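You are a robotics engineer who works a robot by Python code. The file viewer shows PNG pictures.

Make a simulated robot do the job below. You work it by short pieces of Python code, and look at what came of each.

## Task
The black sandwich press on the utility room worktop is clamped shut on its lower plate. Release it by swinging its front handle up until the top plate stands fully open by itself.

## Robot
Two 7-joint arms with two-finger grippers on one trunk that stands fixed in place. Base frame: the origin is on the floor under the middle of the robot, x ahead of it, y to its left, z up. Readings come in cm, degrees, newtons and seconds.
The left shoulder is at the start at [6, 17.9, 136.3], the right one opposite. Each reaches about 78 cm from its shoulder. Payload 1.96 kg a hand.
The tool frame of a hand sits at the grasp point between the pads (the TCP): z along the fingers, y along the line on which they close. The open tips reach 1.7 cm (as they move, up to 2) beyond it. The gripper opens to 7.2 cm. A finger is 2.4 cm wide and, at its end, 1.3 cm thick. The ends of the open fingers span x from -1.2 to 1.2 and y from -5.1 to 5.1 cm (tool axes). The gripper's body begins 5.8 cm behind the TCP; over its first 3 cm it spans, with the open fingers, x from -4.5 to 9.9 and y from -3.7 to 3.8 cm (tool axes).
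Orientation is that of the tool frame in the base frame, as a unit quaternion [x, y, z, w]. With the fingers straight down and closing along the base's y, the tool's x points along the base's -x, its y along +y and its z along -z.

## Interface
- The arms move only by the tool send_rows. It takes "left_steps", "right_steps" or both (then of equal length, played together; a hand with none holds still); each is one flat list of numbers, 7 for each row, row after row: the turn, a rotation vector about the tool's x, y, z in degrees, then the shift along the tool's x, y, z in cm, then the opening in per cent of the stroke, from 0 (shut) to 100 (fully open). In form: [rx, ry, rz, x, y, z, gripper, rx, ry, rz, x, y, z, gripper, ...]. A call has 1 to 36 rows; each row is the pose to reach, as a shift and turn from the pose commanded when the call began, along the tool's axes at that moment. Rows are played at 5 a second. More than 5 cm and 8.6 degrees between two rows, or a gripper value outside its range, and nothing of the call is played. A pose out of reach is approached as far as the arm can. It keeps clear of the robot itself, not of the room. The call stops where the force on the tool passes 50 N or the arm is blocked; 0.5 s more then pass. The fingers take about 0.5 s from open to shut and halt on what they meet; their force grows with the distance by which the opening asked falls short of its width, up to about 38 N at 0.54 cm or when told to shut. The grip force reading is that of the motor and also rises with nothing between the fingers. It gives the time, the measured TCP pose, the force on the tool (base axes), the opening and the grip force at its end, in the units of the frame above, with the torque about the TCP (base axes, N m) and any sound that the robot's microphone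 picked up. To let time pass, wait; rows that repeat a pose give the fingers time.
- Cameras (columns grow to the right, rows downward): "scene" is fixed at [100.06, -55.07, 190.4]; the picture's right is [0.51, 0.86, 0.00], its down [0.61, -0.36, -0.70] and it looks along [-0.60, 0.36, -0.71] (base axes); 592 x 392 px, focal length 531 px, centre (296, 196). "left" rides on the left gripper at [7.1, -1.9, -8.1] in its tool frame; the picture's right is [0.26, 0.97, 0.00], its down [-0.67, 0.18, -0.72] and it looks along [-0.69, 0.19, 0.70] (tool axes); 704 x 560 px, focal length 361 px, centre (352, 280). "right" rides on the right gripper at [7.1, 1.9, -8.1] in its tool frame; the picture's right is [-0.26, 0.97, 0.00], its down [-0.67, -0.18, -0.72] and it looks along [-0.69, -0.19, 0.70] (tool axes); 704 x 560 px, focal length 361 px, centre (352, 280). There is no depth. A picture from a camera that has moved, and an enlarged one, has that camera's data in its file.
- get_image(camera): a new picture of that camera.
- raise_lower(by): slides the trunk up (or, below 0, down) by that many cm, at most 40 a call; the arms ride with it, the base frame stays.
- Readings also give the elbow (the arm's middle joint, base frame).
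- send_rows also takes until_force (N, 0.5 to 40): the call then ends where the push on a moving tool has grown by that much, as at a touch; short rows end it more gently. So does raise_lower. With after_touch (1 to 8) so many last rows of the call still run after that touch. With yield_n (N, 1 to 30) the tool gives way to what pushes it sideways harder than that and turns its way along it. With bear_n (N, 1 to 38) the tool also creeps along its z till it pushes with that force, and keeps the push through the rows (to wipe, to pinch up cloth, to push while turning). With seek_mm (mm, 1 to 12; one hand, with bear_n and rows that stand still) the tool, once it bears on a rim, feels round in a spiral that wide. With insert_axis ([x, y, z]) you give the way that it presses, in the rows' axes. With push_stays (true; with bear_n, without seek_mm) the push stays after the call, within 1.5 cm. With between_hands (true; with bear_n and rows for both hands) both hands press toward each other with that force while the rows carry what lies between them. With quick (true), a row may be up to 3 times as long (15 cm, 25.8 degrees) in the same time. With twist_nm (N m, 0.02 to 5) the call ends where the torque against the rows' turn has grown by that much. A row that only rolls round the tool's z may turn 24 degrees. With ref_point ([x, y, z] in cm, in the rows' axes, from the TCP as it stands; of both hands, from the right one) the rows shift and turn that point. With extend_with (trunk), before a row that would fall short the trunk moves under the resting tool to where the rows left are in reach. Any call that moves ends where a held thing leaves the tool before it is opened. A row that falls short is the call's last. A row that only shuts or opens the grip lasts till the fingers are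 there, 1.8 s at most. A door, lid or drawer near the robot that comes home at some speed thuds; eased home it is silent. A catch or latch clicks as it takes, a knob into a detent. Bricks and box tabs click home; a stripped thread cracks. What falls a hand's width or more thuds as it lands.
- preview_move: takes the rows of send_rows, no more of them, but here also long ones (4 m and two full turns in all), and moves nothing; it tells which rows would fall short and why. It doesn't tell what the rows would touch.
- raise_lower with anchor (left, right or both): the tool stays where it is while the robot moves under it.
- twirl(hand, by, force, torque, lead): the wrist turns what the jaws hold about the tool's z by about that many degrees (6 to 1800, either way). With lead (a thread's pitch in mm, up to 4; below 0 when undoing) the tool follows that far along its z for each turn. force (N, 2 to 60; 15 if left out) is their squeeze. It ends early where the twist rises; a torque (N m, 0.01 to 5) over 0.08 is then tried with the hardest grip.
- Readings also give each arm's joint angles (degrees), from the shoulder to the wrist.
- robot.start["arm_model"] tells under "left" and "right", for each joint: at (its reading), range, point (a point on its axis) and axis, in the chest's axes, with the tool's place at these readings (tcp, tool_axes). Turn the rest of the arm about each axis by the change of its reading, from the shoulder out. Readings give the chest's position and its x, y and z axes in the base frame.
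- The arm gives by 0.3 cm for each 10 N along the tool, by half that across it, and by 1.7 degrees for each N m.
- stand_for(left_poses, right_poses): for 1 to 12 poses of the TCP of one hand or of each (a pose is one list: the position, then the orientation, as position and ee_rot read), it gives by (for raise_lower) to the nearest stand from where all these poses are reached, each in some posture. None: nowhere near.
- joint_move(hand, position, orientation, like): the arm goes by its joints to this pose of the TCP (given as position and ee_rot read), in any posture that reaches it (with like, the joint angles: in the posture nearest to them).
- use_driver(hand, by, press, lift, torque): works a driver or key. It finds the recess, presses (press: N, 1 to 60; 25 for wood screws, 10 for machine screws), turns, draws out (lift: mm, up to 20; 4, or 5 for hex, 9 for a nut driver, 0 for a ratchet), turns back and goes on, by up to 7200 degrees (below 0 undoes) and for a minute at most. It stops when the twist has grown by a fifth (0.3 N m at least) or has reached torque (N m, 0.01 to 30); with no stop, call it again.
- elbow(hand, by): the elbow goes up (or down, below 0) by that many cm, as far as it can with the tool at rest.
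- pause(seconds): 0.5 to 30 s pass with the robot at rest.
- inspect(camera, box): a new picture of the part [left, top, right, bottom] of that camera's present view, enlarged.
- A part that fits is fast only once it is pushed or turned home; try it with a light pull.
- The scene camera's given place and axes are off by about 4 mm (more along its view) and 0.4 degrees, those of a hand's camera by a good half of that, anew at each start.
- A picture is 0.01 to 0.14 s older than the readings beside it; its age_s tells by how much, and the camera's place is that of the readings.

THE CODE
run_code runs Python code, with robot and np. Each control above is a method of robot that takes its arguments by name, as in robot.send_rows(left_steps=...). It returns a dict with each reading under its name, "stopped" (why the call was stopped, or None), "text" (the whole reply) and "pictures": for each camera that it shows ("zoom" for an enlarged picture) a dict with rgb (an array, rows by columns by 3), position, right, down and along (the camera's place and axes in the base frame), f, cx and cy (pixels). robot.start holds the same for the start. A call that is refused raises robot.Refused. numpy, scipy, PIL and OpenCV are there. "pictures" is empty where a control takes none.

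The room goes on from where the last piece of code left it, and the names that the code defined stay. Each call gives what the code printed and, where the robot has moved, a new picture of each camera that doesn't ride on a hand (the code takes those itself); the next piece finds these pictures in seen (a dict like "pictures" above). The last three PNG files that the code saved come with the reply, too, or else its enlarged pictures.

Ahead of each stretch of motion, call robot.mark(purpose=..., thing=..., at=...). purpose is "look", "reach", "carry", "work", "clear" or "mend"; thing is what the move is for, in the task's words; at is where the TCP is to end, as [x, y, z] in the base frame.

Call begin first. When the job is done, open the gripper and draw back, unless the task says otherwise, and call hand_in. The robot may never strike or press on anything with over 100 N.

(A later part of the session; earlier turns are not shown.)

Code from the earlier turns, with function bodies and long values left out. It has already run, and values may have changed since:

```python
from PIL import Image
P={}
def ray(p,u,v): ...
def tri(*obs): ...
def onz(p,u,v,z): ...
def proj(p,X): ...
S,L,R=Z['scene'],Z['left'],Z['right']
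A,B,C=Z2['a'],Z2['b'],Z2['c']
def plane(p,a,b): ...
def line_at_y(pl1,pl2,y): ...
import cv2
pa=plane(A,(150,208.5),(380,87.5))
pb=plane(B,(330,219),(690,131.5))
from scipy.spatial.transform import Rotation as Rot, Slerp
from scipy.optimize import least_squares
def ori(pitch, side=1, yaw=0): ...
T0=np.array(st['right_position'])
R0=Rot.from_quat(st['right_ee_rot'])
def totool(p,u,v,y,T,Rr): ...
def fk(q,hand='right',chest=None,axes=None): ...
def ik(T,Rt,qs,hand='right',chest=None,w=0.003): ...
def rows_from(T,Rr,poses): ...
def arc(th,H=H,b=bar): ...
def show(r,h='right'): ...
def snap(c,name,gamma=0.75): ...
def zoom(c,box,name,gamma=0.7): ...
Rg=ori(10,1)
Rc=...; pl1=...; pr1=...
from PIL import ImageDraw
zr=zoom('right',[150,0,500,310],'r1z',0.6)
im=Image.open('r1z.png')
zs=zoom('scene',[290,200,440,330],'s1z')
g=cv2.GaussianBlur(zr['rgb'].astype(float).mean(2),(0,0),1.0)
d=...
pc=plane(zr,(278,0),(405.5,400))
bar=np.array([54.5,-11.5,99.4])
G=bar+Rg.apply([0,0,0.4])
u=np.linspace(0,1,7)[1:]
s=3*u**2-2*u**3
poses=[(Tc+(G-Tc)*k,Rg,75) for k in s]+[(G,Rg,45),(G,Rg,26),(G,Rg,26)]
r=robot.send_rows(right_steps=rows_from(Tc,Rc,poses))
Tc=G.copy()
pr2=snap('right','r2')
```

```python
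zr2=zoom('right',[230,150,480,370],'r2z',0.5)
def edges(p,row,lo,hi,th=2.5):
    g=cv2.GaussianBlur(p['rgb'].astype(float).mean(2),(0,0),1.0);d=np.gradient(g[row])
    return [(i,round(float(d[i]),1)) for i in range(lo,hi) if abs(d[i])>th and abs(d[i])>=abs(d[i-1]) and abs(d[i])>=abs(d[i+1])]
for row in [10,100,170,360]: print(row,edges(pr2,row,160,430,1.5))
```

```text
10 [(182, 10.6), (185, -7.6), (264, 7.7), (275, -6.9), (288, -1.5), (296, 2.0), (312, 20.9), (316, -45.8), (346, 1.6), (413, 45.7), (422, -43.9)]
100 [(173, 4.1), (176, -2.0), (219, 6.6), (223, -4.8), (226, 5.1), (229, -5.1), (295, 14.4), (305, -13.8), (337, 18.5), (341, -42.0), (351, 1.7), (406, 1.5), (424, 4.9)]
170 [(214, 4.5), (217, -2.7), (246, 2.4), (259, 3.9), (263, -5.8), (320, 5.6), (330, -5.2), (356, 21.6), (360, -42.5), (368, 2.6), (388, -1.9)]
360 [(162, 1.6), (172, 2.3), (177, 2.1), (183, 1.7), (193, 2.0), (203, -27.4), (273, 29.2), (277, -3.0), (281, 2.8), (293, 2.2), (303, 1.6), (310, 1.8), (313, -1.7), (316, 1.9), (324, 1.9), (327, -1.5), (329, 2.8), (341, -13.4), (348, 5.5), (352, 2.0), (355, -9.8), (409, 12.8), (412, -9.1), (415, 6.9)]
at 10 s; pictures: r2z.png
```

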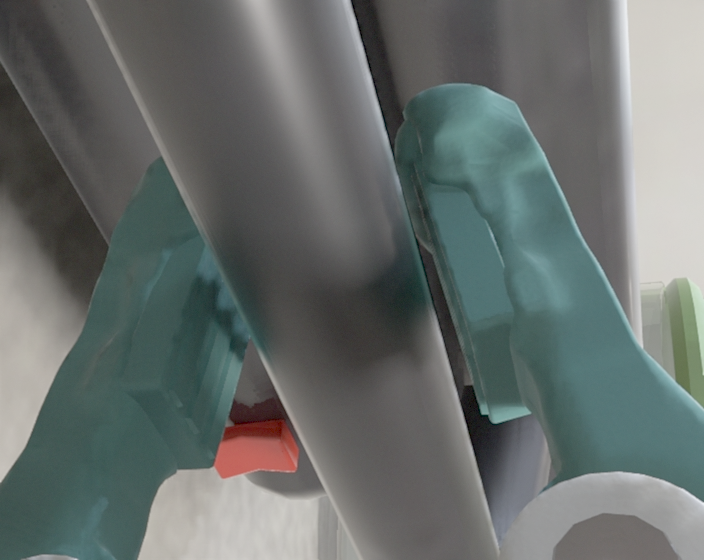

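```python
H=np.array([83,-11.5,98.])
def pose_at(th,H,depth=0.4):
    Rr=ori(10*max(0,1-th/80),1)
    return arc(th,H,bar)+Rr.apply([0,0,depth]),Rr
pe,Re=pose_at(15,H)
robot.mark(purpose='work',thing='front handle of the sandwich press',at=[float(v) for v in pe])
gp=20
poses=[(Tc,Rc,gp)]+[(*pose_at(t,H),gp) for t in [0.5,1.5,3,5,7,9,11,13,15]]
r=robot.send_rows(right_steps=rows_from(Tc,Rc,poses),until_force=28);show(r)
if r['stopped'] is None: Tc,Rc=pe,Re
print(r['text'])
pr3=snap('right','r3');pl3=snap('left','l3');zs3=zoom('scene',[310,210,580,392],'s3z')
```

```text
t 14.2 stop None pos [56.18, -11.29, 106.68] rot [0.536, 0.534, 0.46, 0.464] F [-1.9, 0.1, -5.0] M [0.02, 0.02, -0.02] open 1.44 grip 1.4 q [-30.2, 57.1, -17.9, 117.1, 18.4, -70.1, 101.8] chest [0.39, 0.01, 127.15]
time: 14.2
left_position: [54.11, 13.46, 138.65]
left_ee_rot: [0.0, 1.0, 0.001, -0.002]
left_contact_force: [-0.3, 0.7, 0.5]
left_moment: [0.01, 0.01, -0.01]
left_opening: 7.2
left_grip_force: 0.0
left_joint angles: [17.8, 42.7, 57.8, 42.9, 143.1, -107.0, -160.8]
left_elbow: [25.66, 20.85, 145.54]
right_position: [56.18, -11.29, 106.68]
right_ee_rot: [0.536, 0.534, 0.46, 0.464]
right_contact_force: [-1.9, 0.1, -5.0]
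right_moment: [0.02, 0.02, -0.02]
right_opening: 1.44
right_grip_force: 1.4
right_joint angles: [-30.2, 57.1, -17.9, 117.1, 18.4, -70.1, 101.8]
right_elbow: [27.61, -6.1, 139.09]
right joints allow a turn about the tool's z of: [180.0, -170.0]
trunk travel left (down, up): [-81.8, 17.2]
chest position: [0.39, 0.01, 127.15]
chest axes: [[1.0, 0.0, -0.0026], [0.0, 1.0, -0.0004], [0.0026, 0.0004, 1.0]]
at 14 s; pictures: scene, r3.png, l3.png, s3z.png
```

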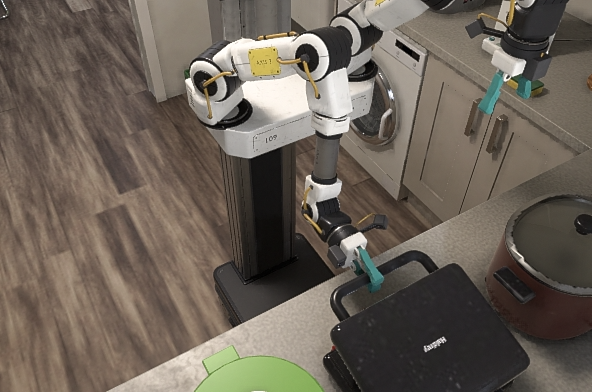

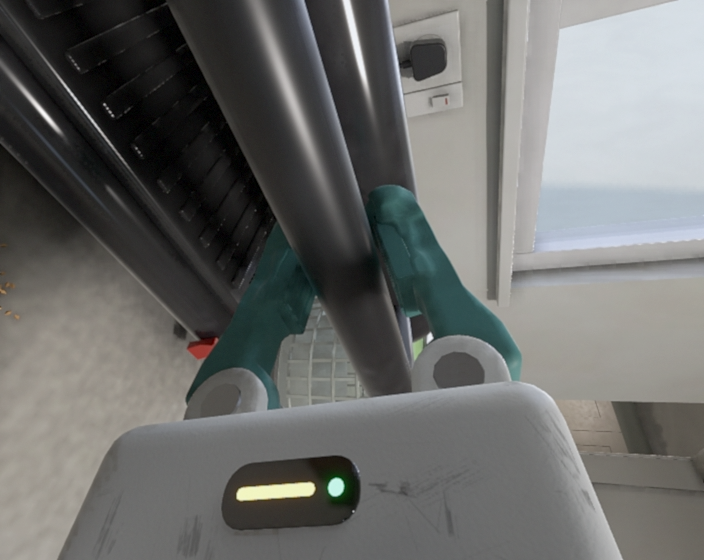

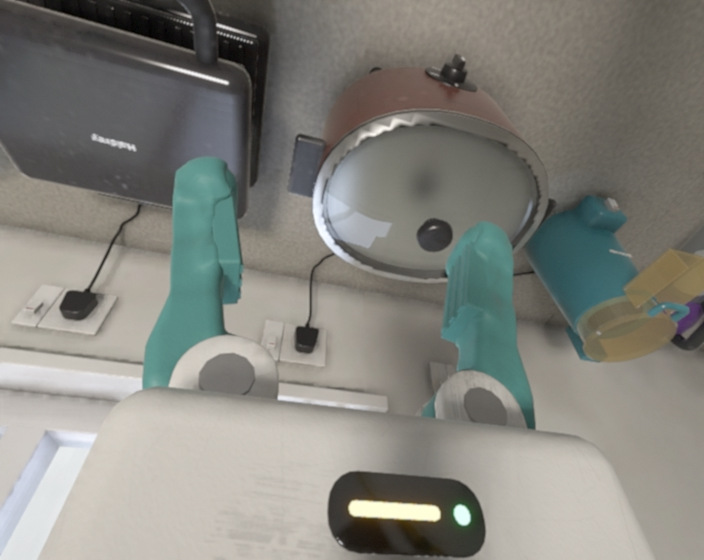

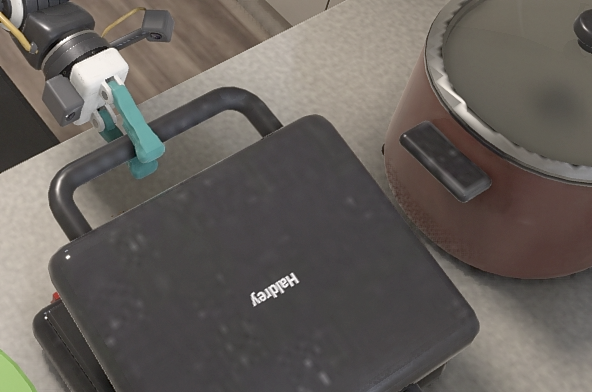

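```python
def logo_c(p,box,th):
    x0,y0,x1,y1=box;g=p['rgb'][y0:y1,x0:x1].astype(float).mean(2);bg=np.median(g)
    w=np.clip(g-bg-th,0,None);yy,xx=np.mgrid[y0:y1,x0:x1]
    return (w*xx).sum()/w.sum()+.5,(w*yy).sum()/w.sum()+.5
def ony(p,u,v,y):
    o,d=ray(p,u,v);return o+d*(y-o[1])/d[1]
s0=logo_c(S,(260,245,340,302),30);s3=logo_c(zs3,(240,262,310,316),30)
l0=logo_c(pl1,(92,100,154,138),30);l3=logo_c(pl3,(82,124,146,162),30)
X0,e0=tri((S,*s0),(pl1,*l0));X3,e3=tri((zs3,*s3),(pl3,*l3));print(X0,e0,X3,e3)
print('scene only',ony(S,*s0,-10.3),ony(zs3,*s3,-10.3))
print('left only',ony(pl1,*l0,-10.3),ony(pl3,*l3,-10.3))
for row in [10,100,170,360]: print(row,edges(pr3,row,160,430,3))
# bar centre from hand camera silhouettes (radius 1.1)
def bar_from(p,la,lb,ra,rb,rad=1.1):
    n1,c1=plane(p,la,lb);n2,c2=plane(p,ra,rb)
    o,dm=ray(p,(la[0]+ra[0])/2,la[1])
    s1=np.sign(n1@dm);s2=np.sign(n2@dm)
    return line_at_y((n1,c1+s1*rad),(n2,c2+s2*rad),-11.3)
print(bar_from(pr2,(182,10),(259,170),(316,10),(360,170)))
```

```text
[ 70.75 -10.28 102.66] [0.01874492604804544, 0.01874492604804637] [ 72.33 -10.32 105.74] [0.03537615697711386, 0.03537615697710927]
scene only [ 70.79 -10.3  102.73] [ 72.36 -10.3  105.76]
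left only [ 70.75 -10.3  102.63] [ 72.26 -10.3  105.81]
10 [(170, 10.1), (252, 6.7), (265, -6.5), (302, 12.6), (307, -36.1), (344, 43.9), (352, -44.6), (386, 26.7), (389, -11.2)]
100 [(216, 9.8), (286, 14.0), (297, -15.7), (329, 11.5), (333, -32.0), (366, 13.0), (371, -13.8), (393, 4.5), (400, 32.3), (403, -13.4), (428, -15.7)]
170 [(251, 11.0), (313, 6.9), (322, -7.5), (349, 10.2), (353, -27.1), (405, 3.4), (411, 24.2)]
360 [(204, -17.6), (275, 10.0), (278, 9.4), (289, 3.4), (309, 8.2), (312, -5.3), (350, -8.0), (405, 10.2), (408, -4.4), (411, 11.4), (415, -9.5)]
[ 54.37 -11.3   99.4 ]
at 14 s; pictures: none, as the robot has not moved
```

```python
b0=bar_from(pr2,(182,10),(259,170),(316,10),(360,170))
b3=bar_from(pr3,(170,10),(251,170),(307,10),(353,170))
print(b0,b3,'bar in tool',Rot.from_quat(r['right_ee_rot']).inv().apply(b3-np.array(r['right_position'])))
def res(x):
    Hh=np.array([x[0],0,x[1]]);Rr=Rot.from_euler('y',x[2],degrees=True)
    return np.r_[(Hh+Rr.apply(b0-Hh)-b3)[[0,2]],(Hh+Rr.apply(X0-Hh)-X3)[[0,2]]]
s_=least_squares(res,[83,98,15]);print(s_.x,s_.fun)
```

```text
[ 54.37 -11.3   99.4 ] [ 55.8  -11.3  106.61] bar in tool [-0.01 -0.13 -0.36]
[83.9  97.57 14.25] [-0.08  0.    0.08 -0.  ]
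at 14 s; pictures: none, as the robot has not moved
```

```python
H=np.array([83.3,-11.5,97.7]);bar=np.array([54.4,-11.5,99.4])
pe,Re=pose_at(58,H)
robot.mark(purpose='work',thing='front handle of the sandwich press',at=[float(v) for v in pe])
poses=[(*pose_at(t,H),gp) for t in np.linspace(14.7,58,19)[1:]]
rows=rows_from(Tc,Rc,poses);print(robot.preview_move(right_steps=rows)['text'])
r=robot.send_rows(right_steps=rows,until_force=14);show(r)
if r['stopped'] is None: Tc,Rc=pe,Re
print([l for l in r['text'].split('\n') if 'sound' in l])
pr4=snap('right','r4');pl4=snap('left','l4');zs4=zoom('scene',[310,170,592,392],'s4z')
```

```text
every row is in reach
t 23.5 stop None pos [69.7, -11.35, 122.97] rot [0.509, 0.512, 0.488, 0.49] F [-1.6, -0.4, -3.6] M [0.03, -0.01, -0.04] open 1.39 grip 0.7 q [-25.6, 45.9, -22.6, 93.2, 12.5, -42.6, 97.1] chest [0.43, -0.02, 127.15]
[]
at 24 s; pictures: scene, r4.png, l4.png, s4z.png
```

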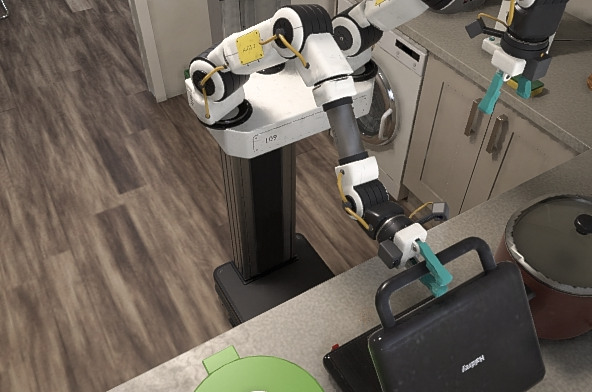

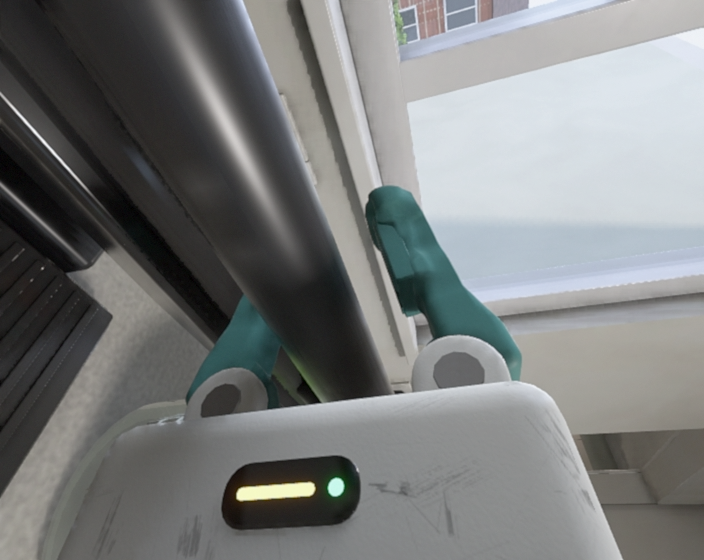

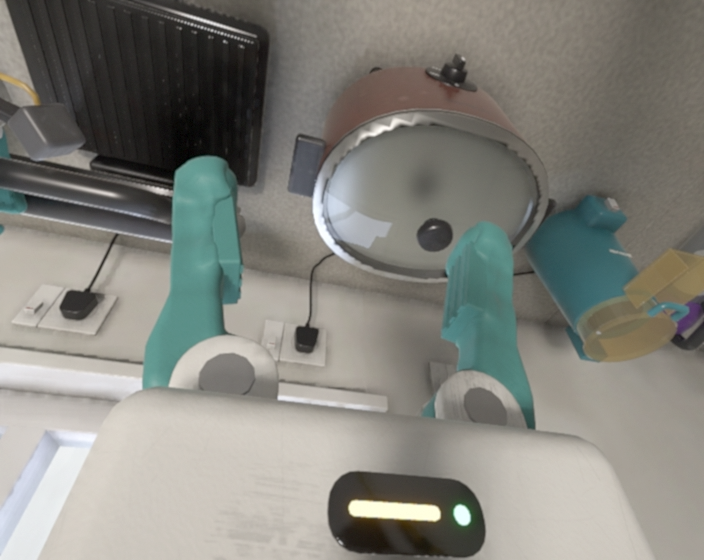

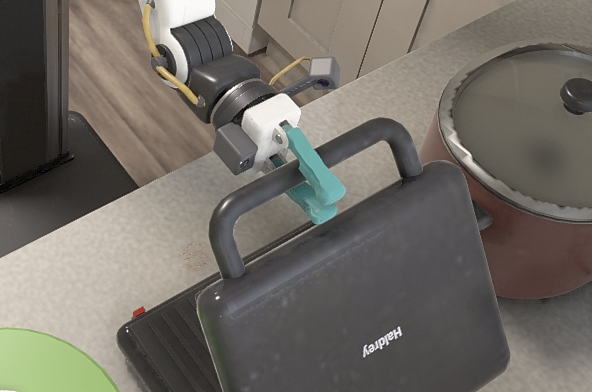

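```python
for row in [10,100,200,300,340,380]: print(row,edges(pr4,row,5,430,1.2))
zr4=zoom('right',[0,0,530,420],'r4z',0.45)
s4=logo_c(zs4,(352,316,412,366),30);print(ony(zs4,*s4,-10.3))
```

```text
10 [(157, 2.8), (177, -2.7), (181, -2.5), (185, -2.1), (189, -2.0), (194, -1.4), (219, 1.7), (224, 2.8), (228, 2.3), (242, 13.9), (246, -20.7), (287, -16.5), (295, -2.7), (299, -2.4), (303, 27.3), (326, 9.7), (330, 8.6), (340, -24.9), (344, 8.0), (350, 1.7), (354, 1.6), (378, 1.9), (389, 8.1), (393, -19.7), (398, 13.4), (407, -12.1), (414, 27.4), (417, -22.9), (423, 9.5), (425, -4.1)]
100 [(8, -27.7), (33, -4.2), (51, 2.4), (107, 1.8), (206, 9.6), (221, -9.4), (256, 1.2), (260, 1.3), (277, 11.8), (286, -11.0), (291, 2.3), (316, -15.7), (330, 25.3), (350, 8.5), (361, -24.2), (365, 9.1), (374, 1.2), (394, 1.8), (416, 4.6)]
200 [(8, 4.2), (15, 16.9), (20, -19.9), (74, 3.5), (78, -3.8), (86, 3.0), (90, -3.4), (94, 7.4), (98, -10.5), (132, 4.0), (175, -2.6), (180, 3.0), (259, 6.5), (271, -6.4), (304, 1.7), (316, 14.3), (321, -1.5), (348, -14.6), (360, 25.4), (368, -41.2), (377, 2.2), (383, 4.2), (392, 1.4), (415, 24.9), (420, 11.7)]
300 [(13, -1.3), (32, -1.6), (36, 2.6), (48, -1.9), (64, -1.9), (68, 2.7), (76, 1.5), (79, -2.6), (96, 16.5), (108, 1.8), (111, -1.5), (115, 1.4), (125, -1.9), (129, 1.6), (137, -1.4), (139, -1.3), (153, -5.8), (165, -1.3), (172, -12.7), (184, -4.0), (212, 3.9), (240, 8.2), (254, -3.0), (358, 24.7), (371, -1.6), (380, -14.3), (389, 24.5), (397, -39.5), (428, 4.8)]
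340 [(32, -1.5), (36, 4.1), (62, -3.3), (66, 6.1), (74, 1.3), (77, -1.2), (98, 16.1), (106, -2.0), (110, 2.9), (115, -2.4), (122, -3.1), (128, -2.4), (135, 1.5), (139, -2.7), (143, -1.6), (147, -2.2), (197, -5.3), (205, 2.6), (210, -9.1), (217, 7.3), (246, 1.2), (260, -1.9), (263, -1.6), (269, -1.5), (278, -2.4), (284, -1.2), (373, 16.7), (393, -12.5), (401, 20.8), (412, 9.7), (416, -28.5), (422, 3.7)]
380 [(5, 5.8), (19, -2.5), (34, -4.4), (37, 5.8), (50, -2.1), (74, 18.3), (80, -1.5), (88, 2.6), (93, -1.5), (98, -2.2), (109, -2.8), (121, -2.6), (128, 1.5), (154, 1.2), (157, -1.4), (174, 1.2), (178, -1.4), (193, -6.4), (205, 11.0), (211, -1.4), (214, -1.6), (237, -2.2), (244, -1.4), (261, -7.4), (268, 1.4), (278, 4.2), (301, -5.3), (305, 17.0), (309, -4.3), (325, -1.4), (373, 2.6), (379, 3.5), (387, 13.7), (391, -1.5), (394, 2.9), (402, -2.1), (405, 1.5), (411, -11.5), (414, 3.6), (420, 2.3), (425, 1.6)]
[ 79.9  -10.3  111.45]
at 24 s; pictures: r4z.png
```

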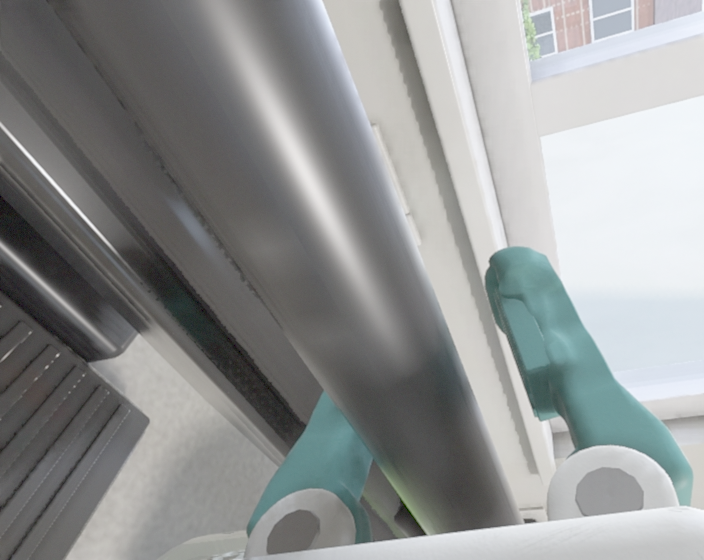

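```python
b4=bar_from(zr4,(165,160),(327,393),(324,0),(521,520))
T4=np.array(r['right_position']);R4=Rot.from_quat(r['right_ee_rot'])
print(b4,R4.inv().apply(b4-T4))
ps=plane(zs4,(250,196),(360,138))
pm=plane(pl4,(10,177),(165,208))
print('scene+left',line_at_y(ps,pm,-11.3), 'dist of b4 from scene plane',ps[0]@b4-ps[1],'left',pm[0]@b4-pm[1])
X4=ony(zs4,*s4,-10.3);X0s=ony(S,*s0,-10.3);X3s=ony(zs3,*s3,-10.3)
def res(x):
    Hh=np.array([x[0],0,x[1]]);o=[]
    for th,b,X in [(x[2],b3,X3s),(x[3],b4,X4)]:
        Rr=Rot.from_euler('y',th,degrees=True)
        o+=list((Hh+Rr.apply(b0-Hh)-b)[[0,2]])+list((Hh+Rr.apply(X0s-Hh)-X)[[0,2]])
    return o
s_=least_squares(res,[83,98,15,55]);print(s_.x,s_.fun)
zl4=zoom('left',[0,80,280,280],'l4z',0.5)
zs4b=zoom('scene',[385,215,485,315],'s4zb',0.6)
```

```text
[ 67.28 -11.3  122.44] [ 0.06 -0.64 -2.4 ]
scene+left [ 66.78 -11.3  122.65] dist of b4 from scene plane 0.5443149153042786 left 0.25165058081194047
[84.19 97.8  14.09 52.46] [-0.15  0.    0.03  0.08  0.   -0.02  0.02 -0.02]
at 24 s; pictures: l4z.png, s4zb.png
```

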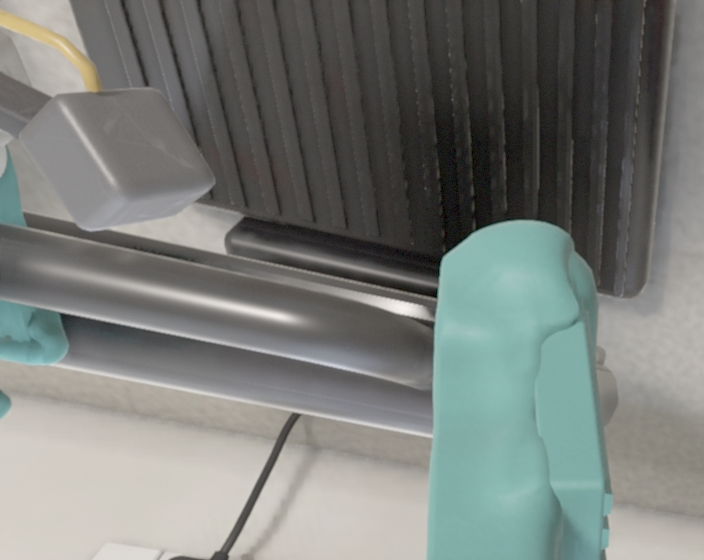

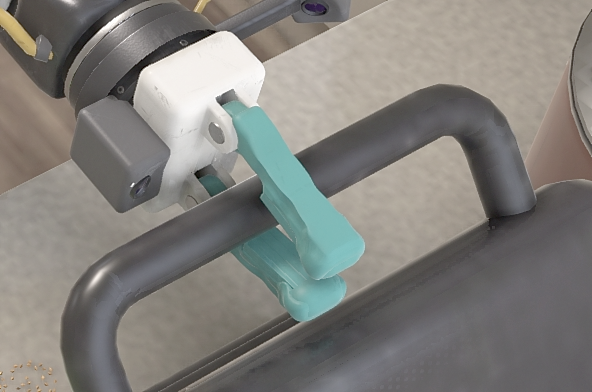

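```python
rr=robot.get_image(camera='scene');print(rr.keys());print(rr['text'])
for y in [-11.5,-15,-17.8]:
  for x in [83,83.5,84]:
    pv=robot.preview_move(right_steps=rows_from(Tc,Rc,[([78,y,127.3],ori(0,1),20),([x,y,127.5],ori(0,1),20)]))
    print(y,x,pv['text'][:130])
zr4b=zoom('right',[330,170,480,350],'r4zb',0.5)
```

```text
dict_keys(['stopped', 'text', 'taken', 'pictures'])
taken
-11.5 83 every row is in reach
-11.5 83.5 every row is in reach
-11.5 84 right hand would fall short: row 2 (row 2: the arm is stretched; short by 0.8 cm and 0.0 degrees; no clear posture reaches the las
-15 83 every row is in reach
-15 83.5 every row is in reach
-15 84 right hand would fall short: row 2 (row 2: the arm is stretched; short by 0.4 cm and 0.0 degrees; no clear posture reaches the las
-17.8 83 every row is in reach
-17.8 83.5 every row is in reach
-17.8 84 right hand would fall short: row 2 (row 2: the arm is stretched; short by 0.4 cm and 0.0 degrees; no clear posture reaches the las
at 24 s; pictures: scene, r4zb.png
```

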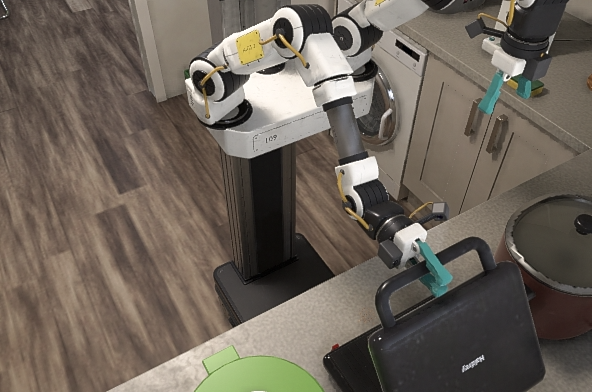

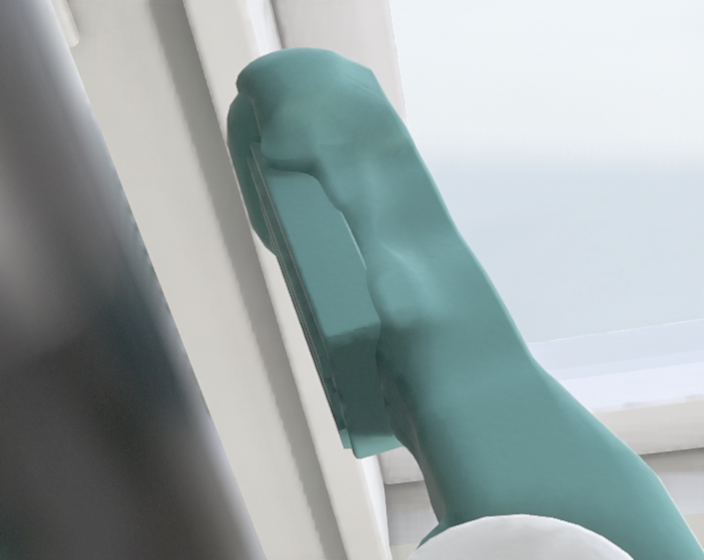

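```python
def tray(p,u,v,T,Rr):
    o,d=ray(p,u,v);return Rr.inv().apply(o-T),Rr.inv().apply(d)
def sym(p,a,b,T,Rr,M):
    o1,d1=tray(p,*a,T,Rr);o2,d2=tray(p,*b,T,Rr);o2=o2*M;d2=d2*M
    A_=np.zeros((3,3));b_=np.zeros(3)
    for o,d in [(o1,d1),(o2,d2)]:
        K=np.eye(3)-np.outer(d,d);A_+=K;b_+=K@o
    x=np.linalg.solve(A_,b_);return x,np.linalg.norm(np.cross(x-o1,d1))
print('rear edge',sym(zr4b,(328,340),(355,457),T4,R4,np.array([-1,1,1])))
def onx(p,u,v,x,T,Rr):
    o,d=tray(p,u,v,T,Rr);return o+d*(x-o[0])/d[0]
print('front near',onx(zr4b,258,155,0.95,T4,R4),'tip',onx(zr4b,245,80,0.9,T4,R4))
print('pivot',sym(pr4,(220,402),(458,369),T4,R4,np.array([1,-1,1])))
T2=np.array([54.92,-11.28,99.23]);R2=Rot.from_quat([0.541,0.543,0.451,0.457])
print('rear edge @1.89',sym(zr2,(160,390),(213,467),T2,R2,np.array([-1,1,1])),sym(zr2,(213,467),(490,421),T2,R2,np.array([1,-1,1])))
print('rear edge @7.2',sym(P['right'],(228,312),(258,339),T0,R0,np.array([-1,1,1])),onx(P['right'],230,250,.95,T0,R0))
Ta=np.array([48.01,-11.37,101.24]);Ra=Rot.from_quat([0.539,0.544,0.455,0.454])
print('rear edge @5.27',sym(pr1,(250,304),(275,333),Ta,Ra,np.array([-1,1,1])),onx(pr1,257,238,.95,Ta,Ra))
```

```text
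rear edge (array([ 0.77,  1.46, -1.7 ]), np.float64(0.017043912088864674))
front near [0.95 1.05 0.68] tip [0.9  0.96 2.07]
pivot (array([ 1.17, -2.4 , -4.59]), np.float64(0.009495275037568394))
rear edge @1.89 (array([ 0.71, -1.58, -2.06]), np.float64(0.01851023423271237)) (array([-0.75, -1.59, -2.03]), np.float64(0.0031124080282457526))
rear edge @7.2 (array([ 0.74, -2.98, -2.06]), np.float64(0.0861000716419654)) [ 0.95 -3.5   0.29]
rear edge @5.27 (array([ 0.74, -2.61, -1.66]), np.float64(0.0475852078470533)) [ 0.95 -2.87  0.97]
at 24 s; pictures: none, as the robot has not moved
```

```python
H=np.array([84.2,-11.3,97.8]);th4=52.5;p4=2.75
def pitch_at(th): return p4+(-2-p4)*(th-th4)/(81.5-th4)
def tcp_at(th):
    pit=pitch_at(th);psi=np.radians(th-th4+p4-pit)
    bt=np.array([0,-0.64+1.1*psi*np.sin(np.radians(18)),-2.4+1.1*psi*np.cos(np.radians(18))])
    Rr=ori(pit,1);return arc(th-th4,H,b4)-Rr.apply(bt),Rr
off=Tc-tcp_at(th4)[0];print(off)
ths=[52.8,53.5]+list(np.linspace(54.6,68,11))
poses=[(tcp_at(t)[0]+off,tcp_at(t)[1],gp) for t in ths]
rad=np.array([-np.cos(np.radians(64)),0,np.sin(np.radians(64))])
ax=[float(v) for v in Rc.inv().apply(rad)];print(ax,poses[-1][0])
robot.mark(purpose='work',thing='front handle of the sandwich press',at=[float(v) for v in poses[-1][0]])
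try:
    r=robot.send_rows(right_steps=rows_from(Tc,Rc,poses),bear_n=4,insert_axis=ax);print(r['text'])
    Tc,Rc=poses[-1][0],poses[-1][1]
    zr5=zoom('right',[0,0,530,420],'r5z',0.45);pl5=snap('left','l5');zs5=zoom('scene',[310,170,592,392],'s5z')
except robot.Refused as e: print('refused',e)
```

```text
[ 0.12 -0.2   0.13]
[0.0, 0.8767267557075079, -0.48098876891938763] [ 76.67 -11.5  126.72]
time: 26.6
left_position: [54.13, 13.45, 138.54]
left_ee_rot: [0.0, 1.0, 0.001, -0.002]
left_contact_force: [-0.8, 0.9, -0.5]
left_moment: [0.02, -0.03, 0.0]
left_opening: 7.2
left_grip_force: 0.1
left_joint angles: [18.0, 42.5, 57.9, 43.3, 143.2, -106.9, -160.7]
left_elbow: [25.5, 21.12, 145.88]
right_position: [76.41, -11.35, 126.96]
right_ee_rot: [0.501, 0.501, 0.499, 0.499]
right_contact_force: [0.4, 0.8, -4.0]
right_moment: [0.06, -0.17, -0.01]
right_opening: 1.39
right_grip_force: 1.0
right_joint angles: [-20.6, 53.8, -21.9, 70.8, 13.7, -31.0, 95.8]
right_elbow: [28.57, -10.27, 140.51]
right joints allow a turn about the tool's z of: [220.0, -280.0]
trunk travel left (down, up): [-81.8, 17.2]
chest position: [0.44, 0.03, 127.28]
chest axes: [[1.0, 0.0001, -0.0036], [-0.0001, 1.0, -0.0005], [0.0036, 0.0005, 1.0]]
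at 27 s; pictures: scene, r5z.png, l5.png, s5z.png
```

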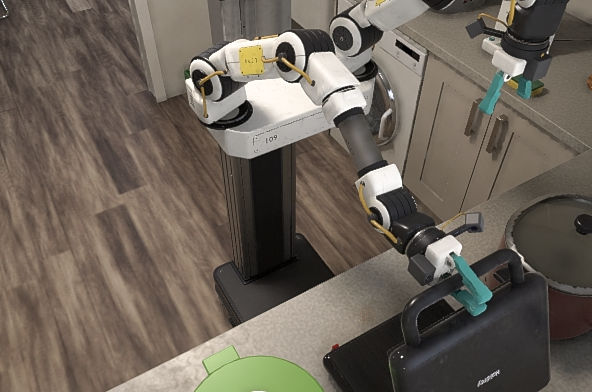

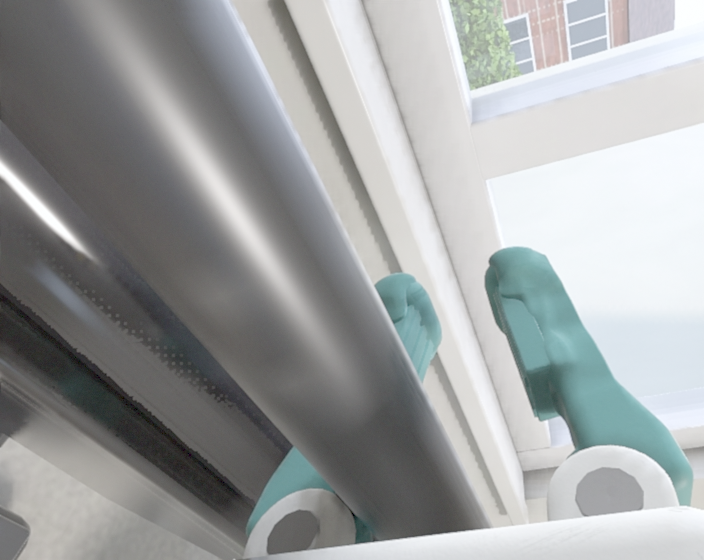

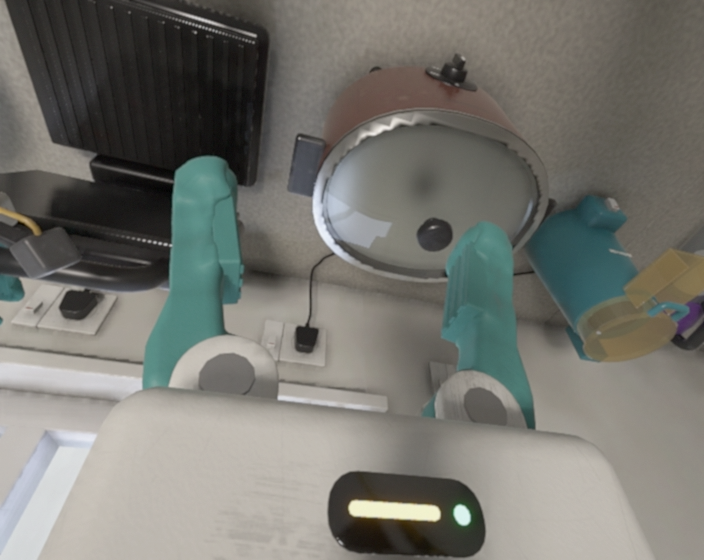

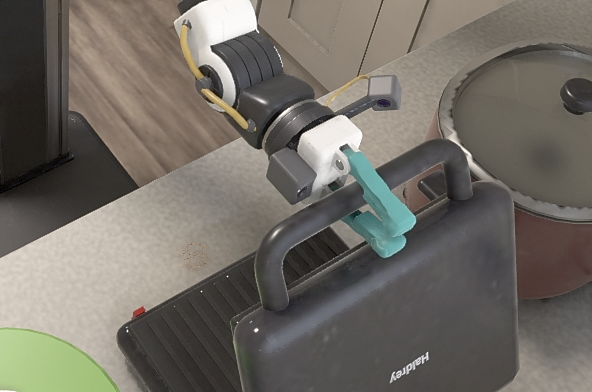

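```python
T5=np.array(r['right_position']);R5=Rot.from_quat(r['right_ee_rot'])
b5=bar_from(zr5,(0,123),(293,446),(229,0),(490,526))
print(b5,R5.inv().apply(b5-T5),np.linalg.norm(b5-H))
s5=logo_c(zs5,(380,344,438,391),30);X5=ony(zs5,*s5,-10.3);print(X5)
def ang(X,X0_,H): 
    a=X-H;b=X0_-H;return np.degrees(np.arctan2(a[2],-a[0])-np.arctan2(b[2],-b[0]))
print(ang(X5,X0s,H),ang(b5,b0,H))
def res(x):
    Hh=np.array([x[0],0,x[1]]);o=[]
    for th,b,X in [(x[2],b3,X3s),(x[3],b4,X4),(x[4],b5,X5)]:
        Rr=Rot.from_euler('y',th,degrees=True)
        o+=list((Hh+Rr.apply(b0-Hh)-b)[[0,2]])+list((Hh+Rr.apply(X0s-Hh)-X)[[0,2]])
    return o
s_=least_squares(res,[83,98,15,55,66]);print(s_.x,s_.fun)
zs5b=zoom('scene',[420,215,520,325],'s5zb',0.6)
pr5=snap('right','r5',0.6)
```

```text
[ 73.27 -11.3  125.61] [ 0.05 -1.37 -3.14] 29.87889398070654
[ 83.07 -10.3  112.07]
65.28768915577393 65.46963088436978
[84.19 97.82 14.1  52.49 65.5 ] [-0.15  0.01  0.02  0.08 -0.   -0.    0.01 -0.01 -0.01  0.    0.03 -0.02]
at 27 s; pictures: s5zb.png, r5.png
```

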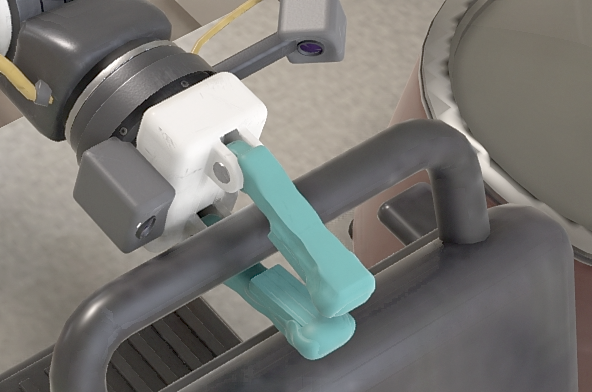

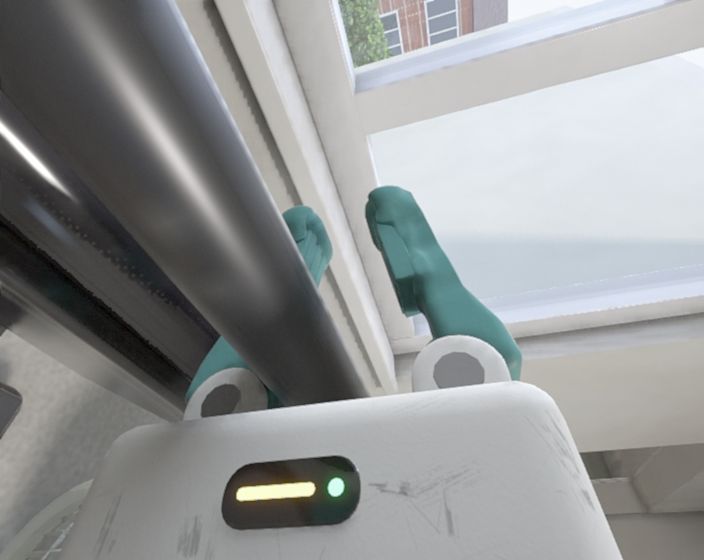

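```python
H=np.array([84.19,-11.3,97.82]);th5=65.5
bt5=R5.inv().apply(b5-T5)
Tc=T5.copy();Rc=R5   # rows are deltas from here
def tcp5(th):
    Rr=Rot.from_euler('y',-2.0*(th-th5)/13.5,degrees=True)*R5
    return arc(th-th5,H,b5)-Rr.apply(bt5),Rr
ths=[66,67,68,69,70,71,72,73,74,75,76,76.8,77.5,78.1,78.6,78.9]
poses=[(*tcp5(t),gp) for t in ths];print(poses[-1][0])
rows=rows_from(Tc,Rc,poses);print(robot.preview_move(right_steps=rows)['text'])
robot.mark(purpose='work',thing='front handle of the sandwich press',at=[float(v) for v in poses[-1][0]])
r=robot.send_rows(right_steps=rows,until_force=10);show(r)
zr6=zoom('right',[0,0,530,420],'r6z',0.45);pl6=snap('left','l6');zs6=zoom('scene',[310,170,592,392],'s6z')
```

```text
[ 83.1  -11.35 128.84]
every row is in reach
t 30.4 stop None pos [83.16, -11.37, 128.99] rot [0.491, 0.493, 0.506, 0.51] F [0.0, 0.6, 1.3] M [0.0, 0.02, -0.02] open 1.39 grip 0.1 q [-12.7, 76.8, -28.2, 24.9, 34.1, -10.8, 83.4] chest [0.34, 0.12, 127.28]
at 30 s; pictures: scene, r6z.png, l6.png, s6z.png
```

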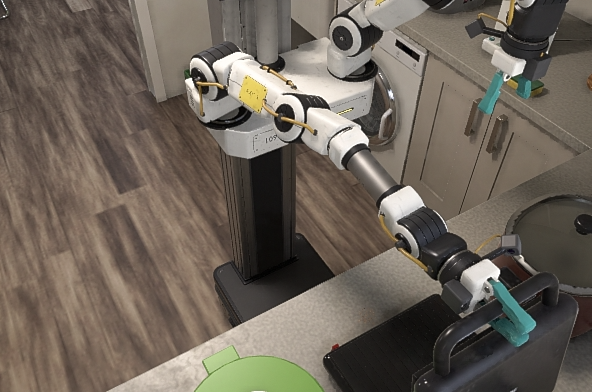

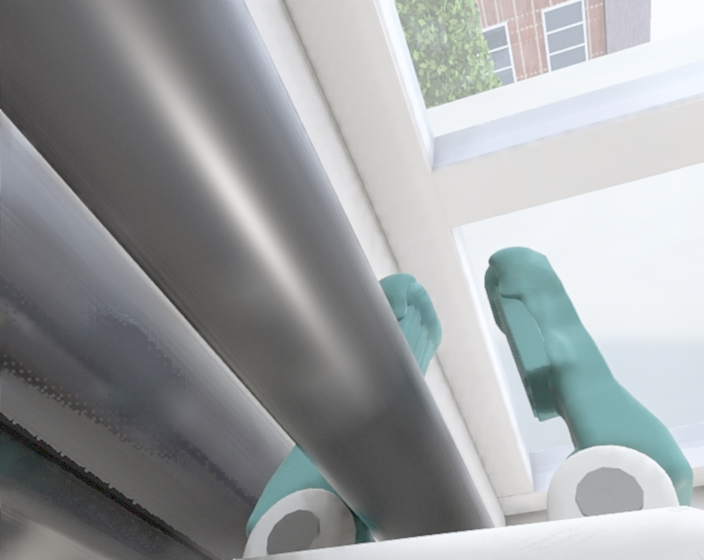

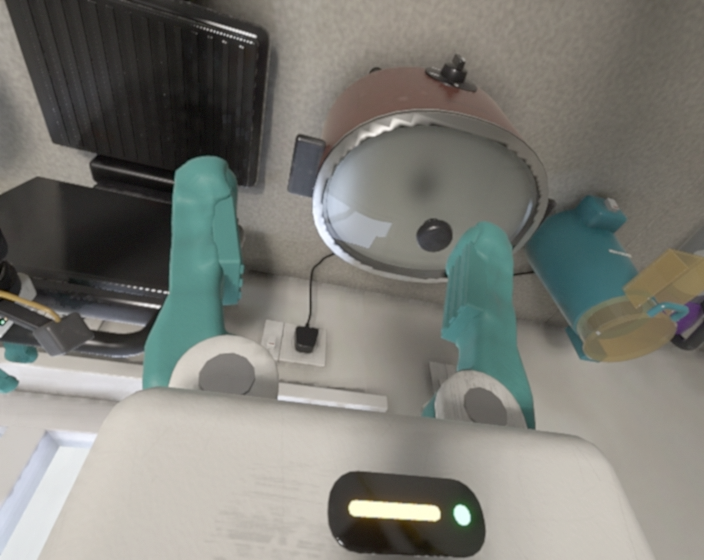

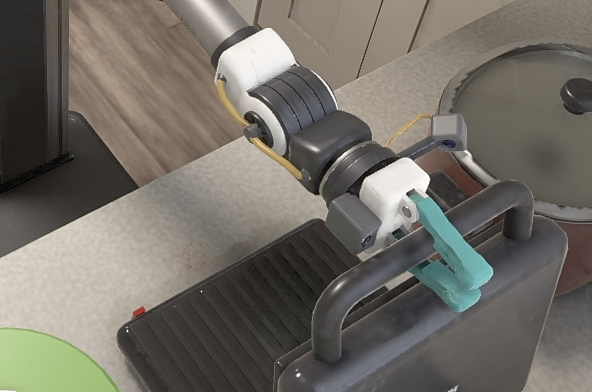

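```python
T6=np.array(r['right_position']);R6=Rot.from_quat(r['right_ee_rot'])
b6=bar_from(zr6,(0,109),(296,444),(244,0),(493,526))
print(b6,R6.inv().apply(b6-T6),np.linalg.norm(b6-H),ang(b6,b0,H))
```

```text
[ 80.17 -11.3  127.68] [ 0.07 -1.21 -3.03] 30.132196226758285 79.30982742277828
at 30 s; pictures: none, as the robot has not moved
```

```python
Tc,Rc=T6.copy(),R6
def loc(dy,dz): return Tc+Rc.apply([0,dy,dz])
poses=[(loc(-0.1,0),Rc,58),(loc(-0.45,-0.1),Rc,58),(loc(-0.75,-0.45),Rc,58),(loc(-0.85,-1.0),Rc,58),(loc(-0.85,-1.7),Rc,58),(loc(-0.85,-2.4),Rc,58),(loc(-0.85,-3.0),Rc,58),(loc(-0.85,-3.3),Rc,58)]
robot.mark(purpose='reach',thing='front handle of the sandwich press',at=[float(v) for v in poses[-1][0]])
r=robot.send_rows(right_steps=rows_from(Tc,Rc,poses));show(r);print([l for l in r['text'].split('\n') if 'sound' in l or 'hear' in l])
zr7=zoom('right',[0,0,530,420],'r7z',0.45);pl7=snap('left','l7');zs7=zoom('scene',[310,170,592,392],'s7z')
```

```text
t 32.4 stop None pos [80.08, -11.21, 127.76] rot [0.488, 0.49, 0.51, 0.511] F [0.9, -1.1, -8.1] M [0.06, -0.39, 0.04] open 4.18 grip 0.6 q [-17.2, 62.2, -21.6, 54.7, 16.2, -26.3, 94.1] chest [0.56, 0.03, 127.22]
[]
at 32 s; pictures: scene, r7z.png, l7.png, s7z.png
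```

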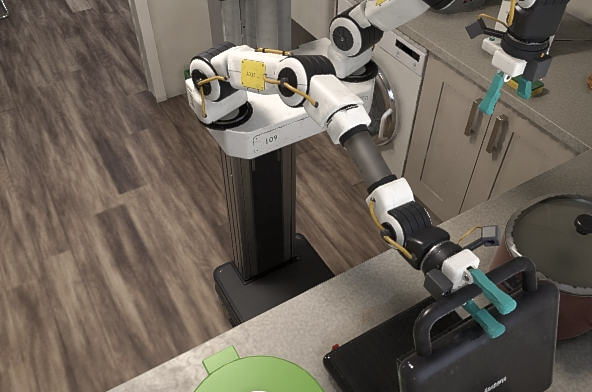

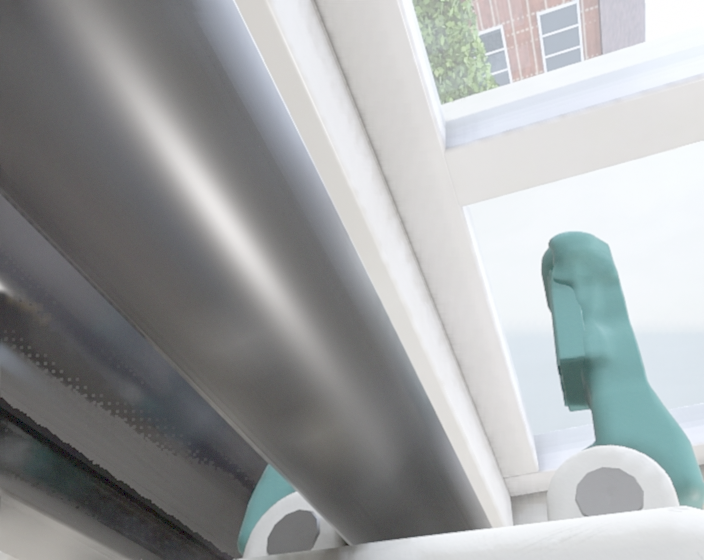

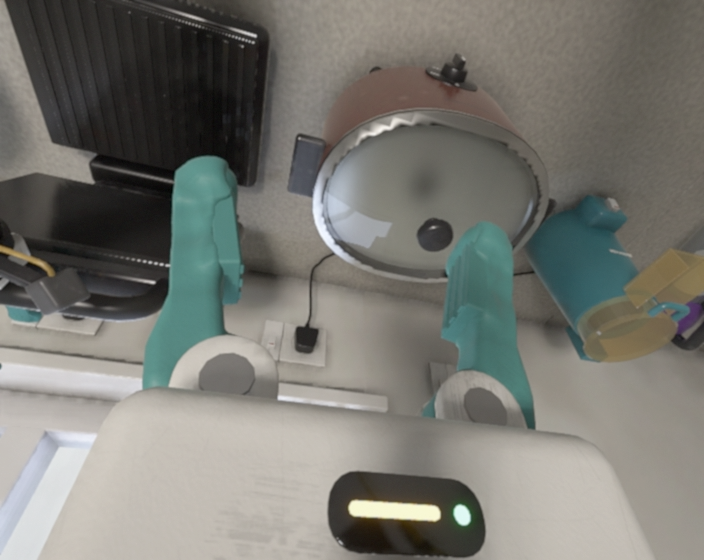

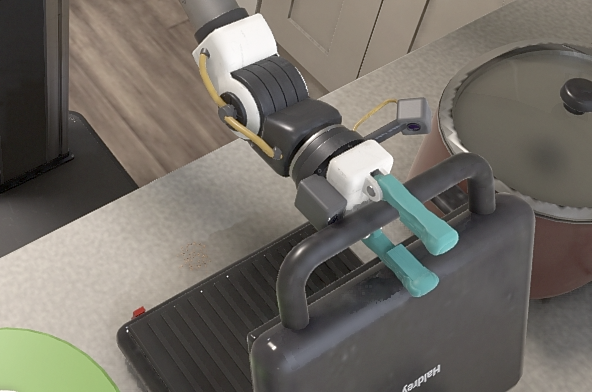

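```python
T7=np.array(r['right_position']);R7=Rot.from_quat(r['right_ee_rot'])
b7=bar_from(zr7,(0,193),(268,464),(233,0),(495,526))
print(b7,R7.inv().apply(b7-T7),np.linalg.norm(b7-H),ang(b7,b0,H))
# overlay model on scene zooms
def model(th):
    pts=[[54.37,y,99.4] for y in np.arange(-17,-2,3)]+[[x,-20.6,99.4] for x in [56.5,58,59.3]]+[[x,0,99.4] for x in [56.5,58,59.3]]+[[70.79,-10.3,102.73]]
    pts=np.array(pts);Hh=np.array([H[0],0,H[2]]);return Hh+Rot.from_euler('y',th,degrees=True).apply(pts-Hh)
ims=[]
for p_,th in [(zs5,65.5),(zs6,79.3),(zs7,ang(b7,b0,H))]:
    im=Image.fromarray((255*(p_['rgb']/255.)**0.6).astype(np.uint8)).resize((1184,784),Image.LANCZOS);d=ImageDraw.Draw(im)
    for u,v in proj(p_,model(th))*2: d.ellipse([u-3,v-3,u+3,v+3],fill='red')
    ims.append(im.crop((440,200,1184,784)))
for i,im in enumerate(ims): im.save(f'ov{i}.png')
```

```text
[ 75.88 -11.3  126.78] [-0.08 -0.79 -4.24] 30.132709587150107 70.96152839205371
at 32 s; pictures: ov0.png, ov1.png, ov2.png
```

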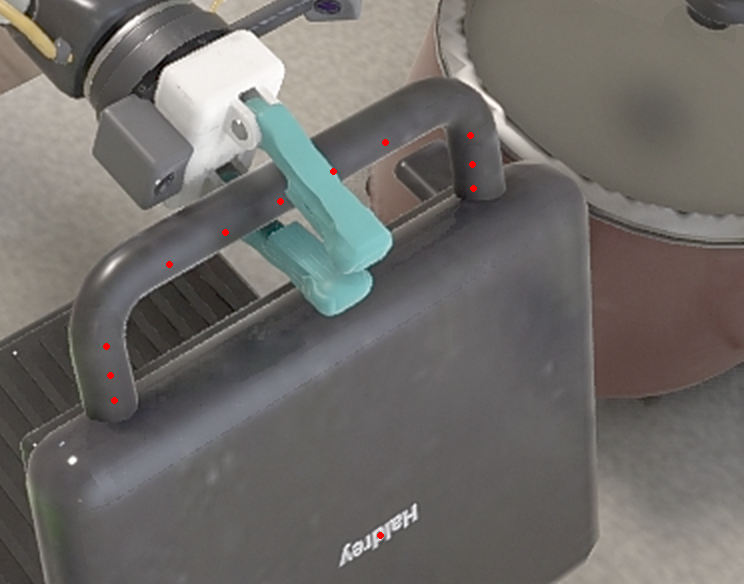

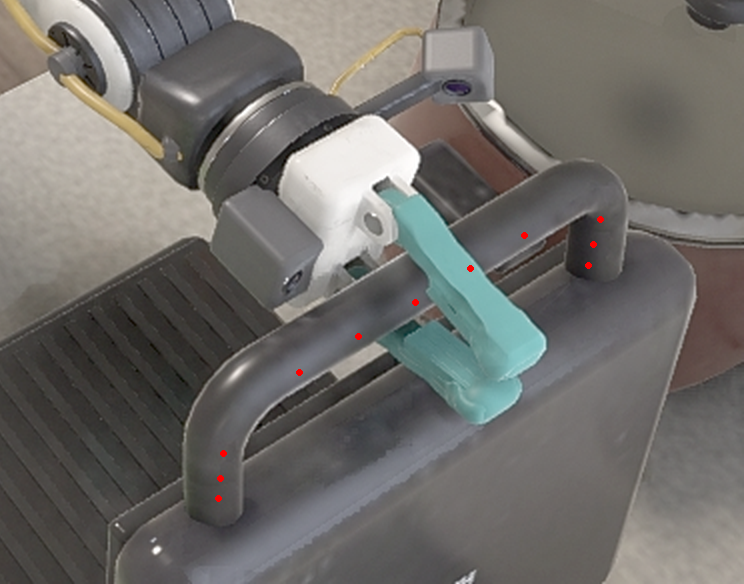

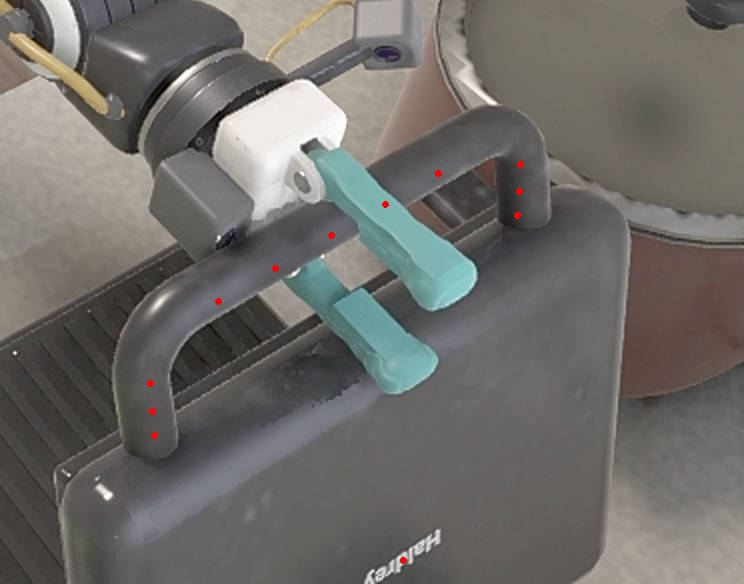

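```python
zh=zoom('scene',[420,245,530,335],'zh',0.6)
zl=zoom('scene',[460,10,570,120],'zl',0.6)
TL=np.array(r['left_position']);RL=Rot.from_quat(r['left_ee_rot'])
def overlay(p,name,T,Rr,pts,sc=2):
    im=Image.fromarray((255*(p['rgb']/255.)**0.6).astype(np.uint8));im=im.resize((im.width*sc,im.height*sc),Image.LANCZOS);d=ImageDraw.Draw(im)
    for q_,c in pts:
        u,v=proj(p,T+Rr.apply(q_))*sc;d.ellipse([u-3,v-3,u+3,v+3],fill=c)
    im.save(name+'.png')
pts=[([-4.5,1.5,-5.8],'red'),([-4.5,-1.5,-5.8],'red'),([-4.5,0,-5.8],'orange'),([0,0,0],'yellow'),([-1.2,2.1,1.9],'blue'),([1.2,2.1,1.9],'blue'),([-1.2,-2.1,1.9],'blue'),([1.2,-2.1,1.9],'blue')]
overlay(zh,'zh',T7,R7,pts);overlay(zl,'zl',TL,RL,pts[:4]);overlay(zs,'zs1',Ta,Ra,pts[:4])
```

```text
at 32 s; pictures: zh.png, zl.png, zs1.png
```

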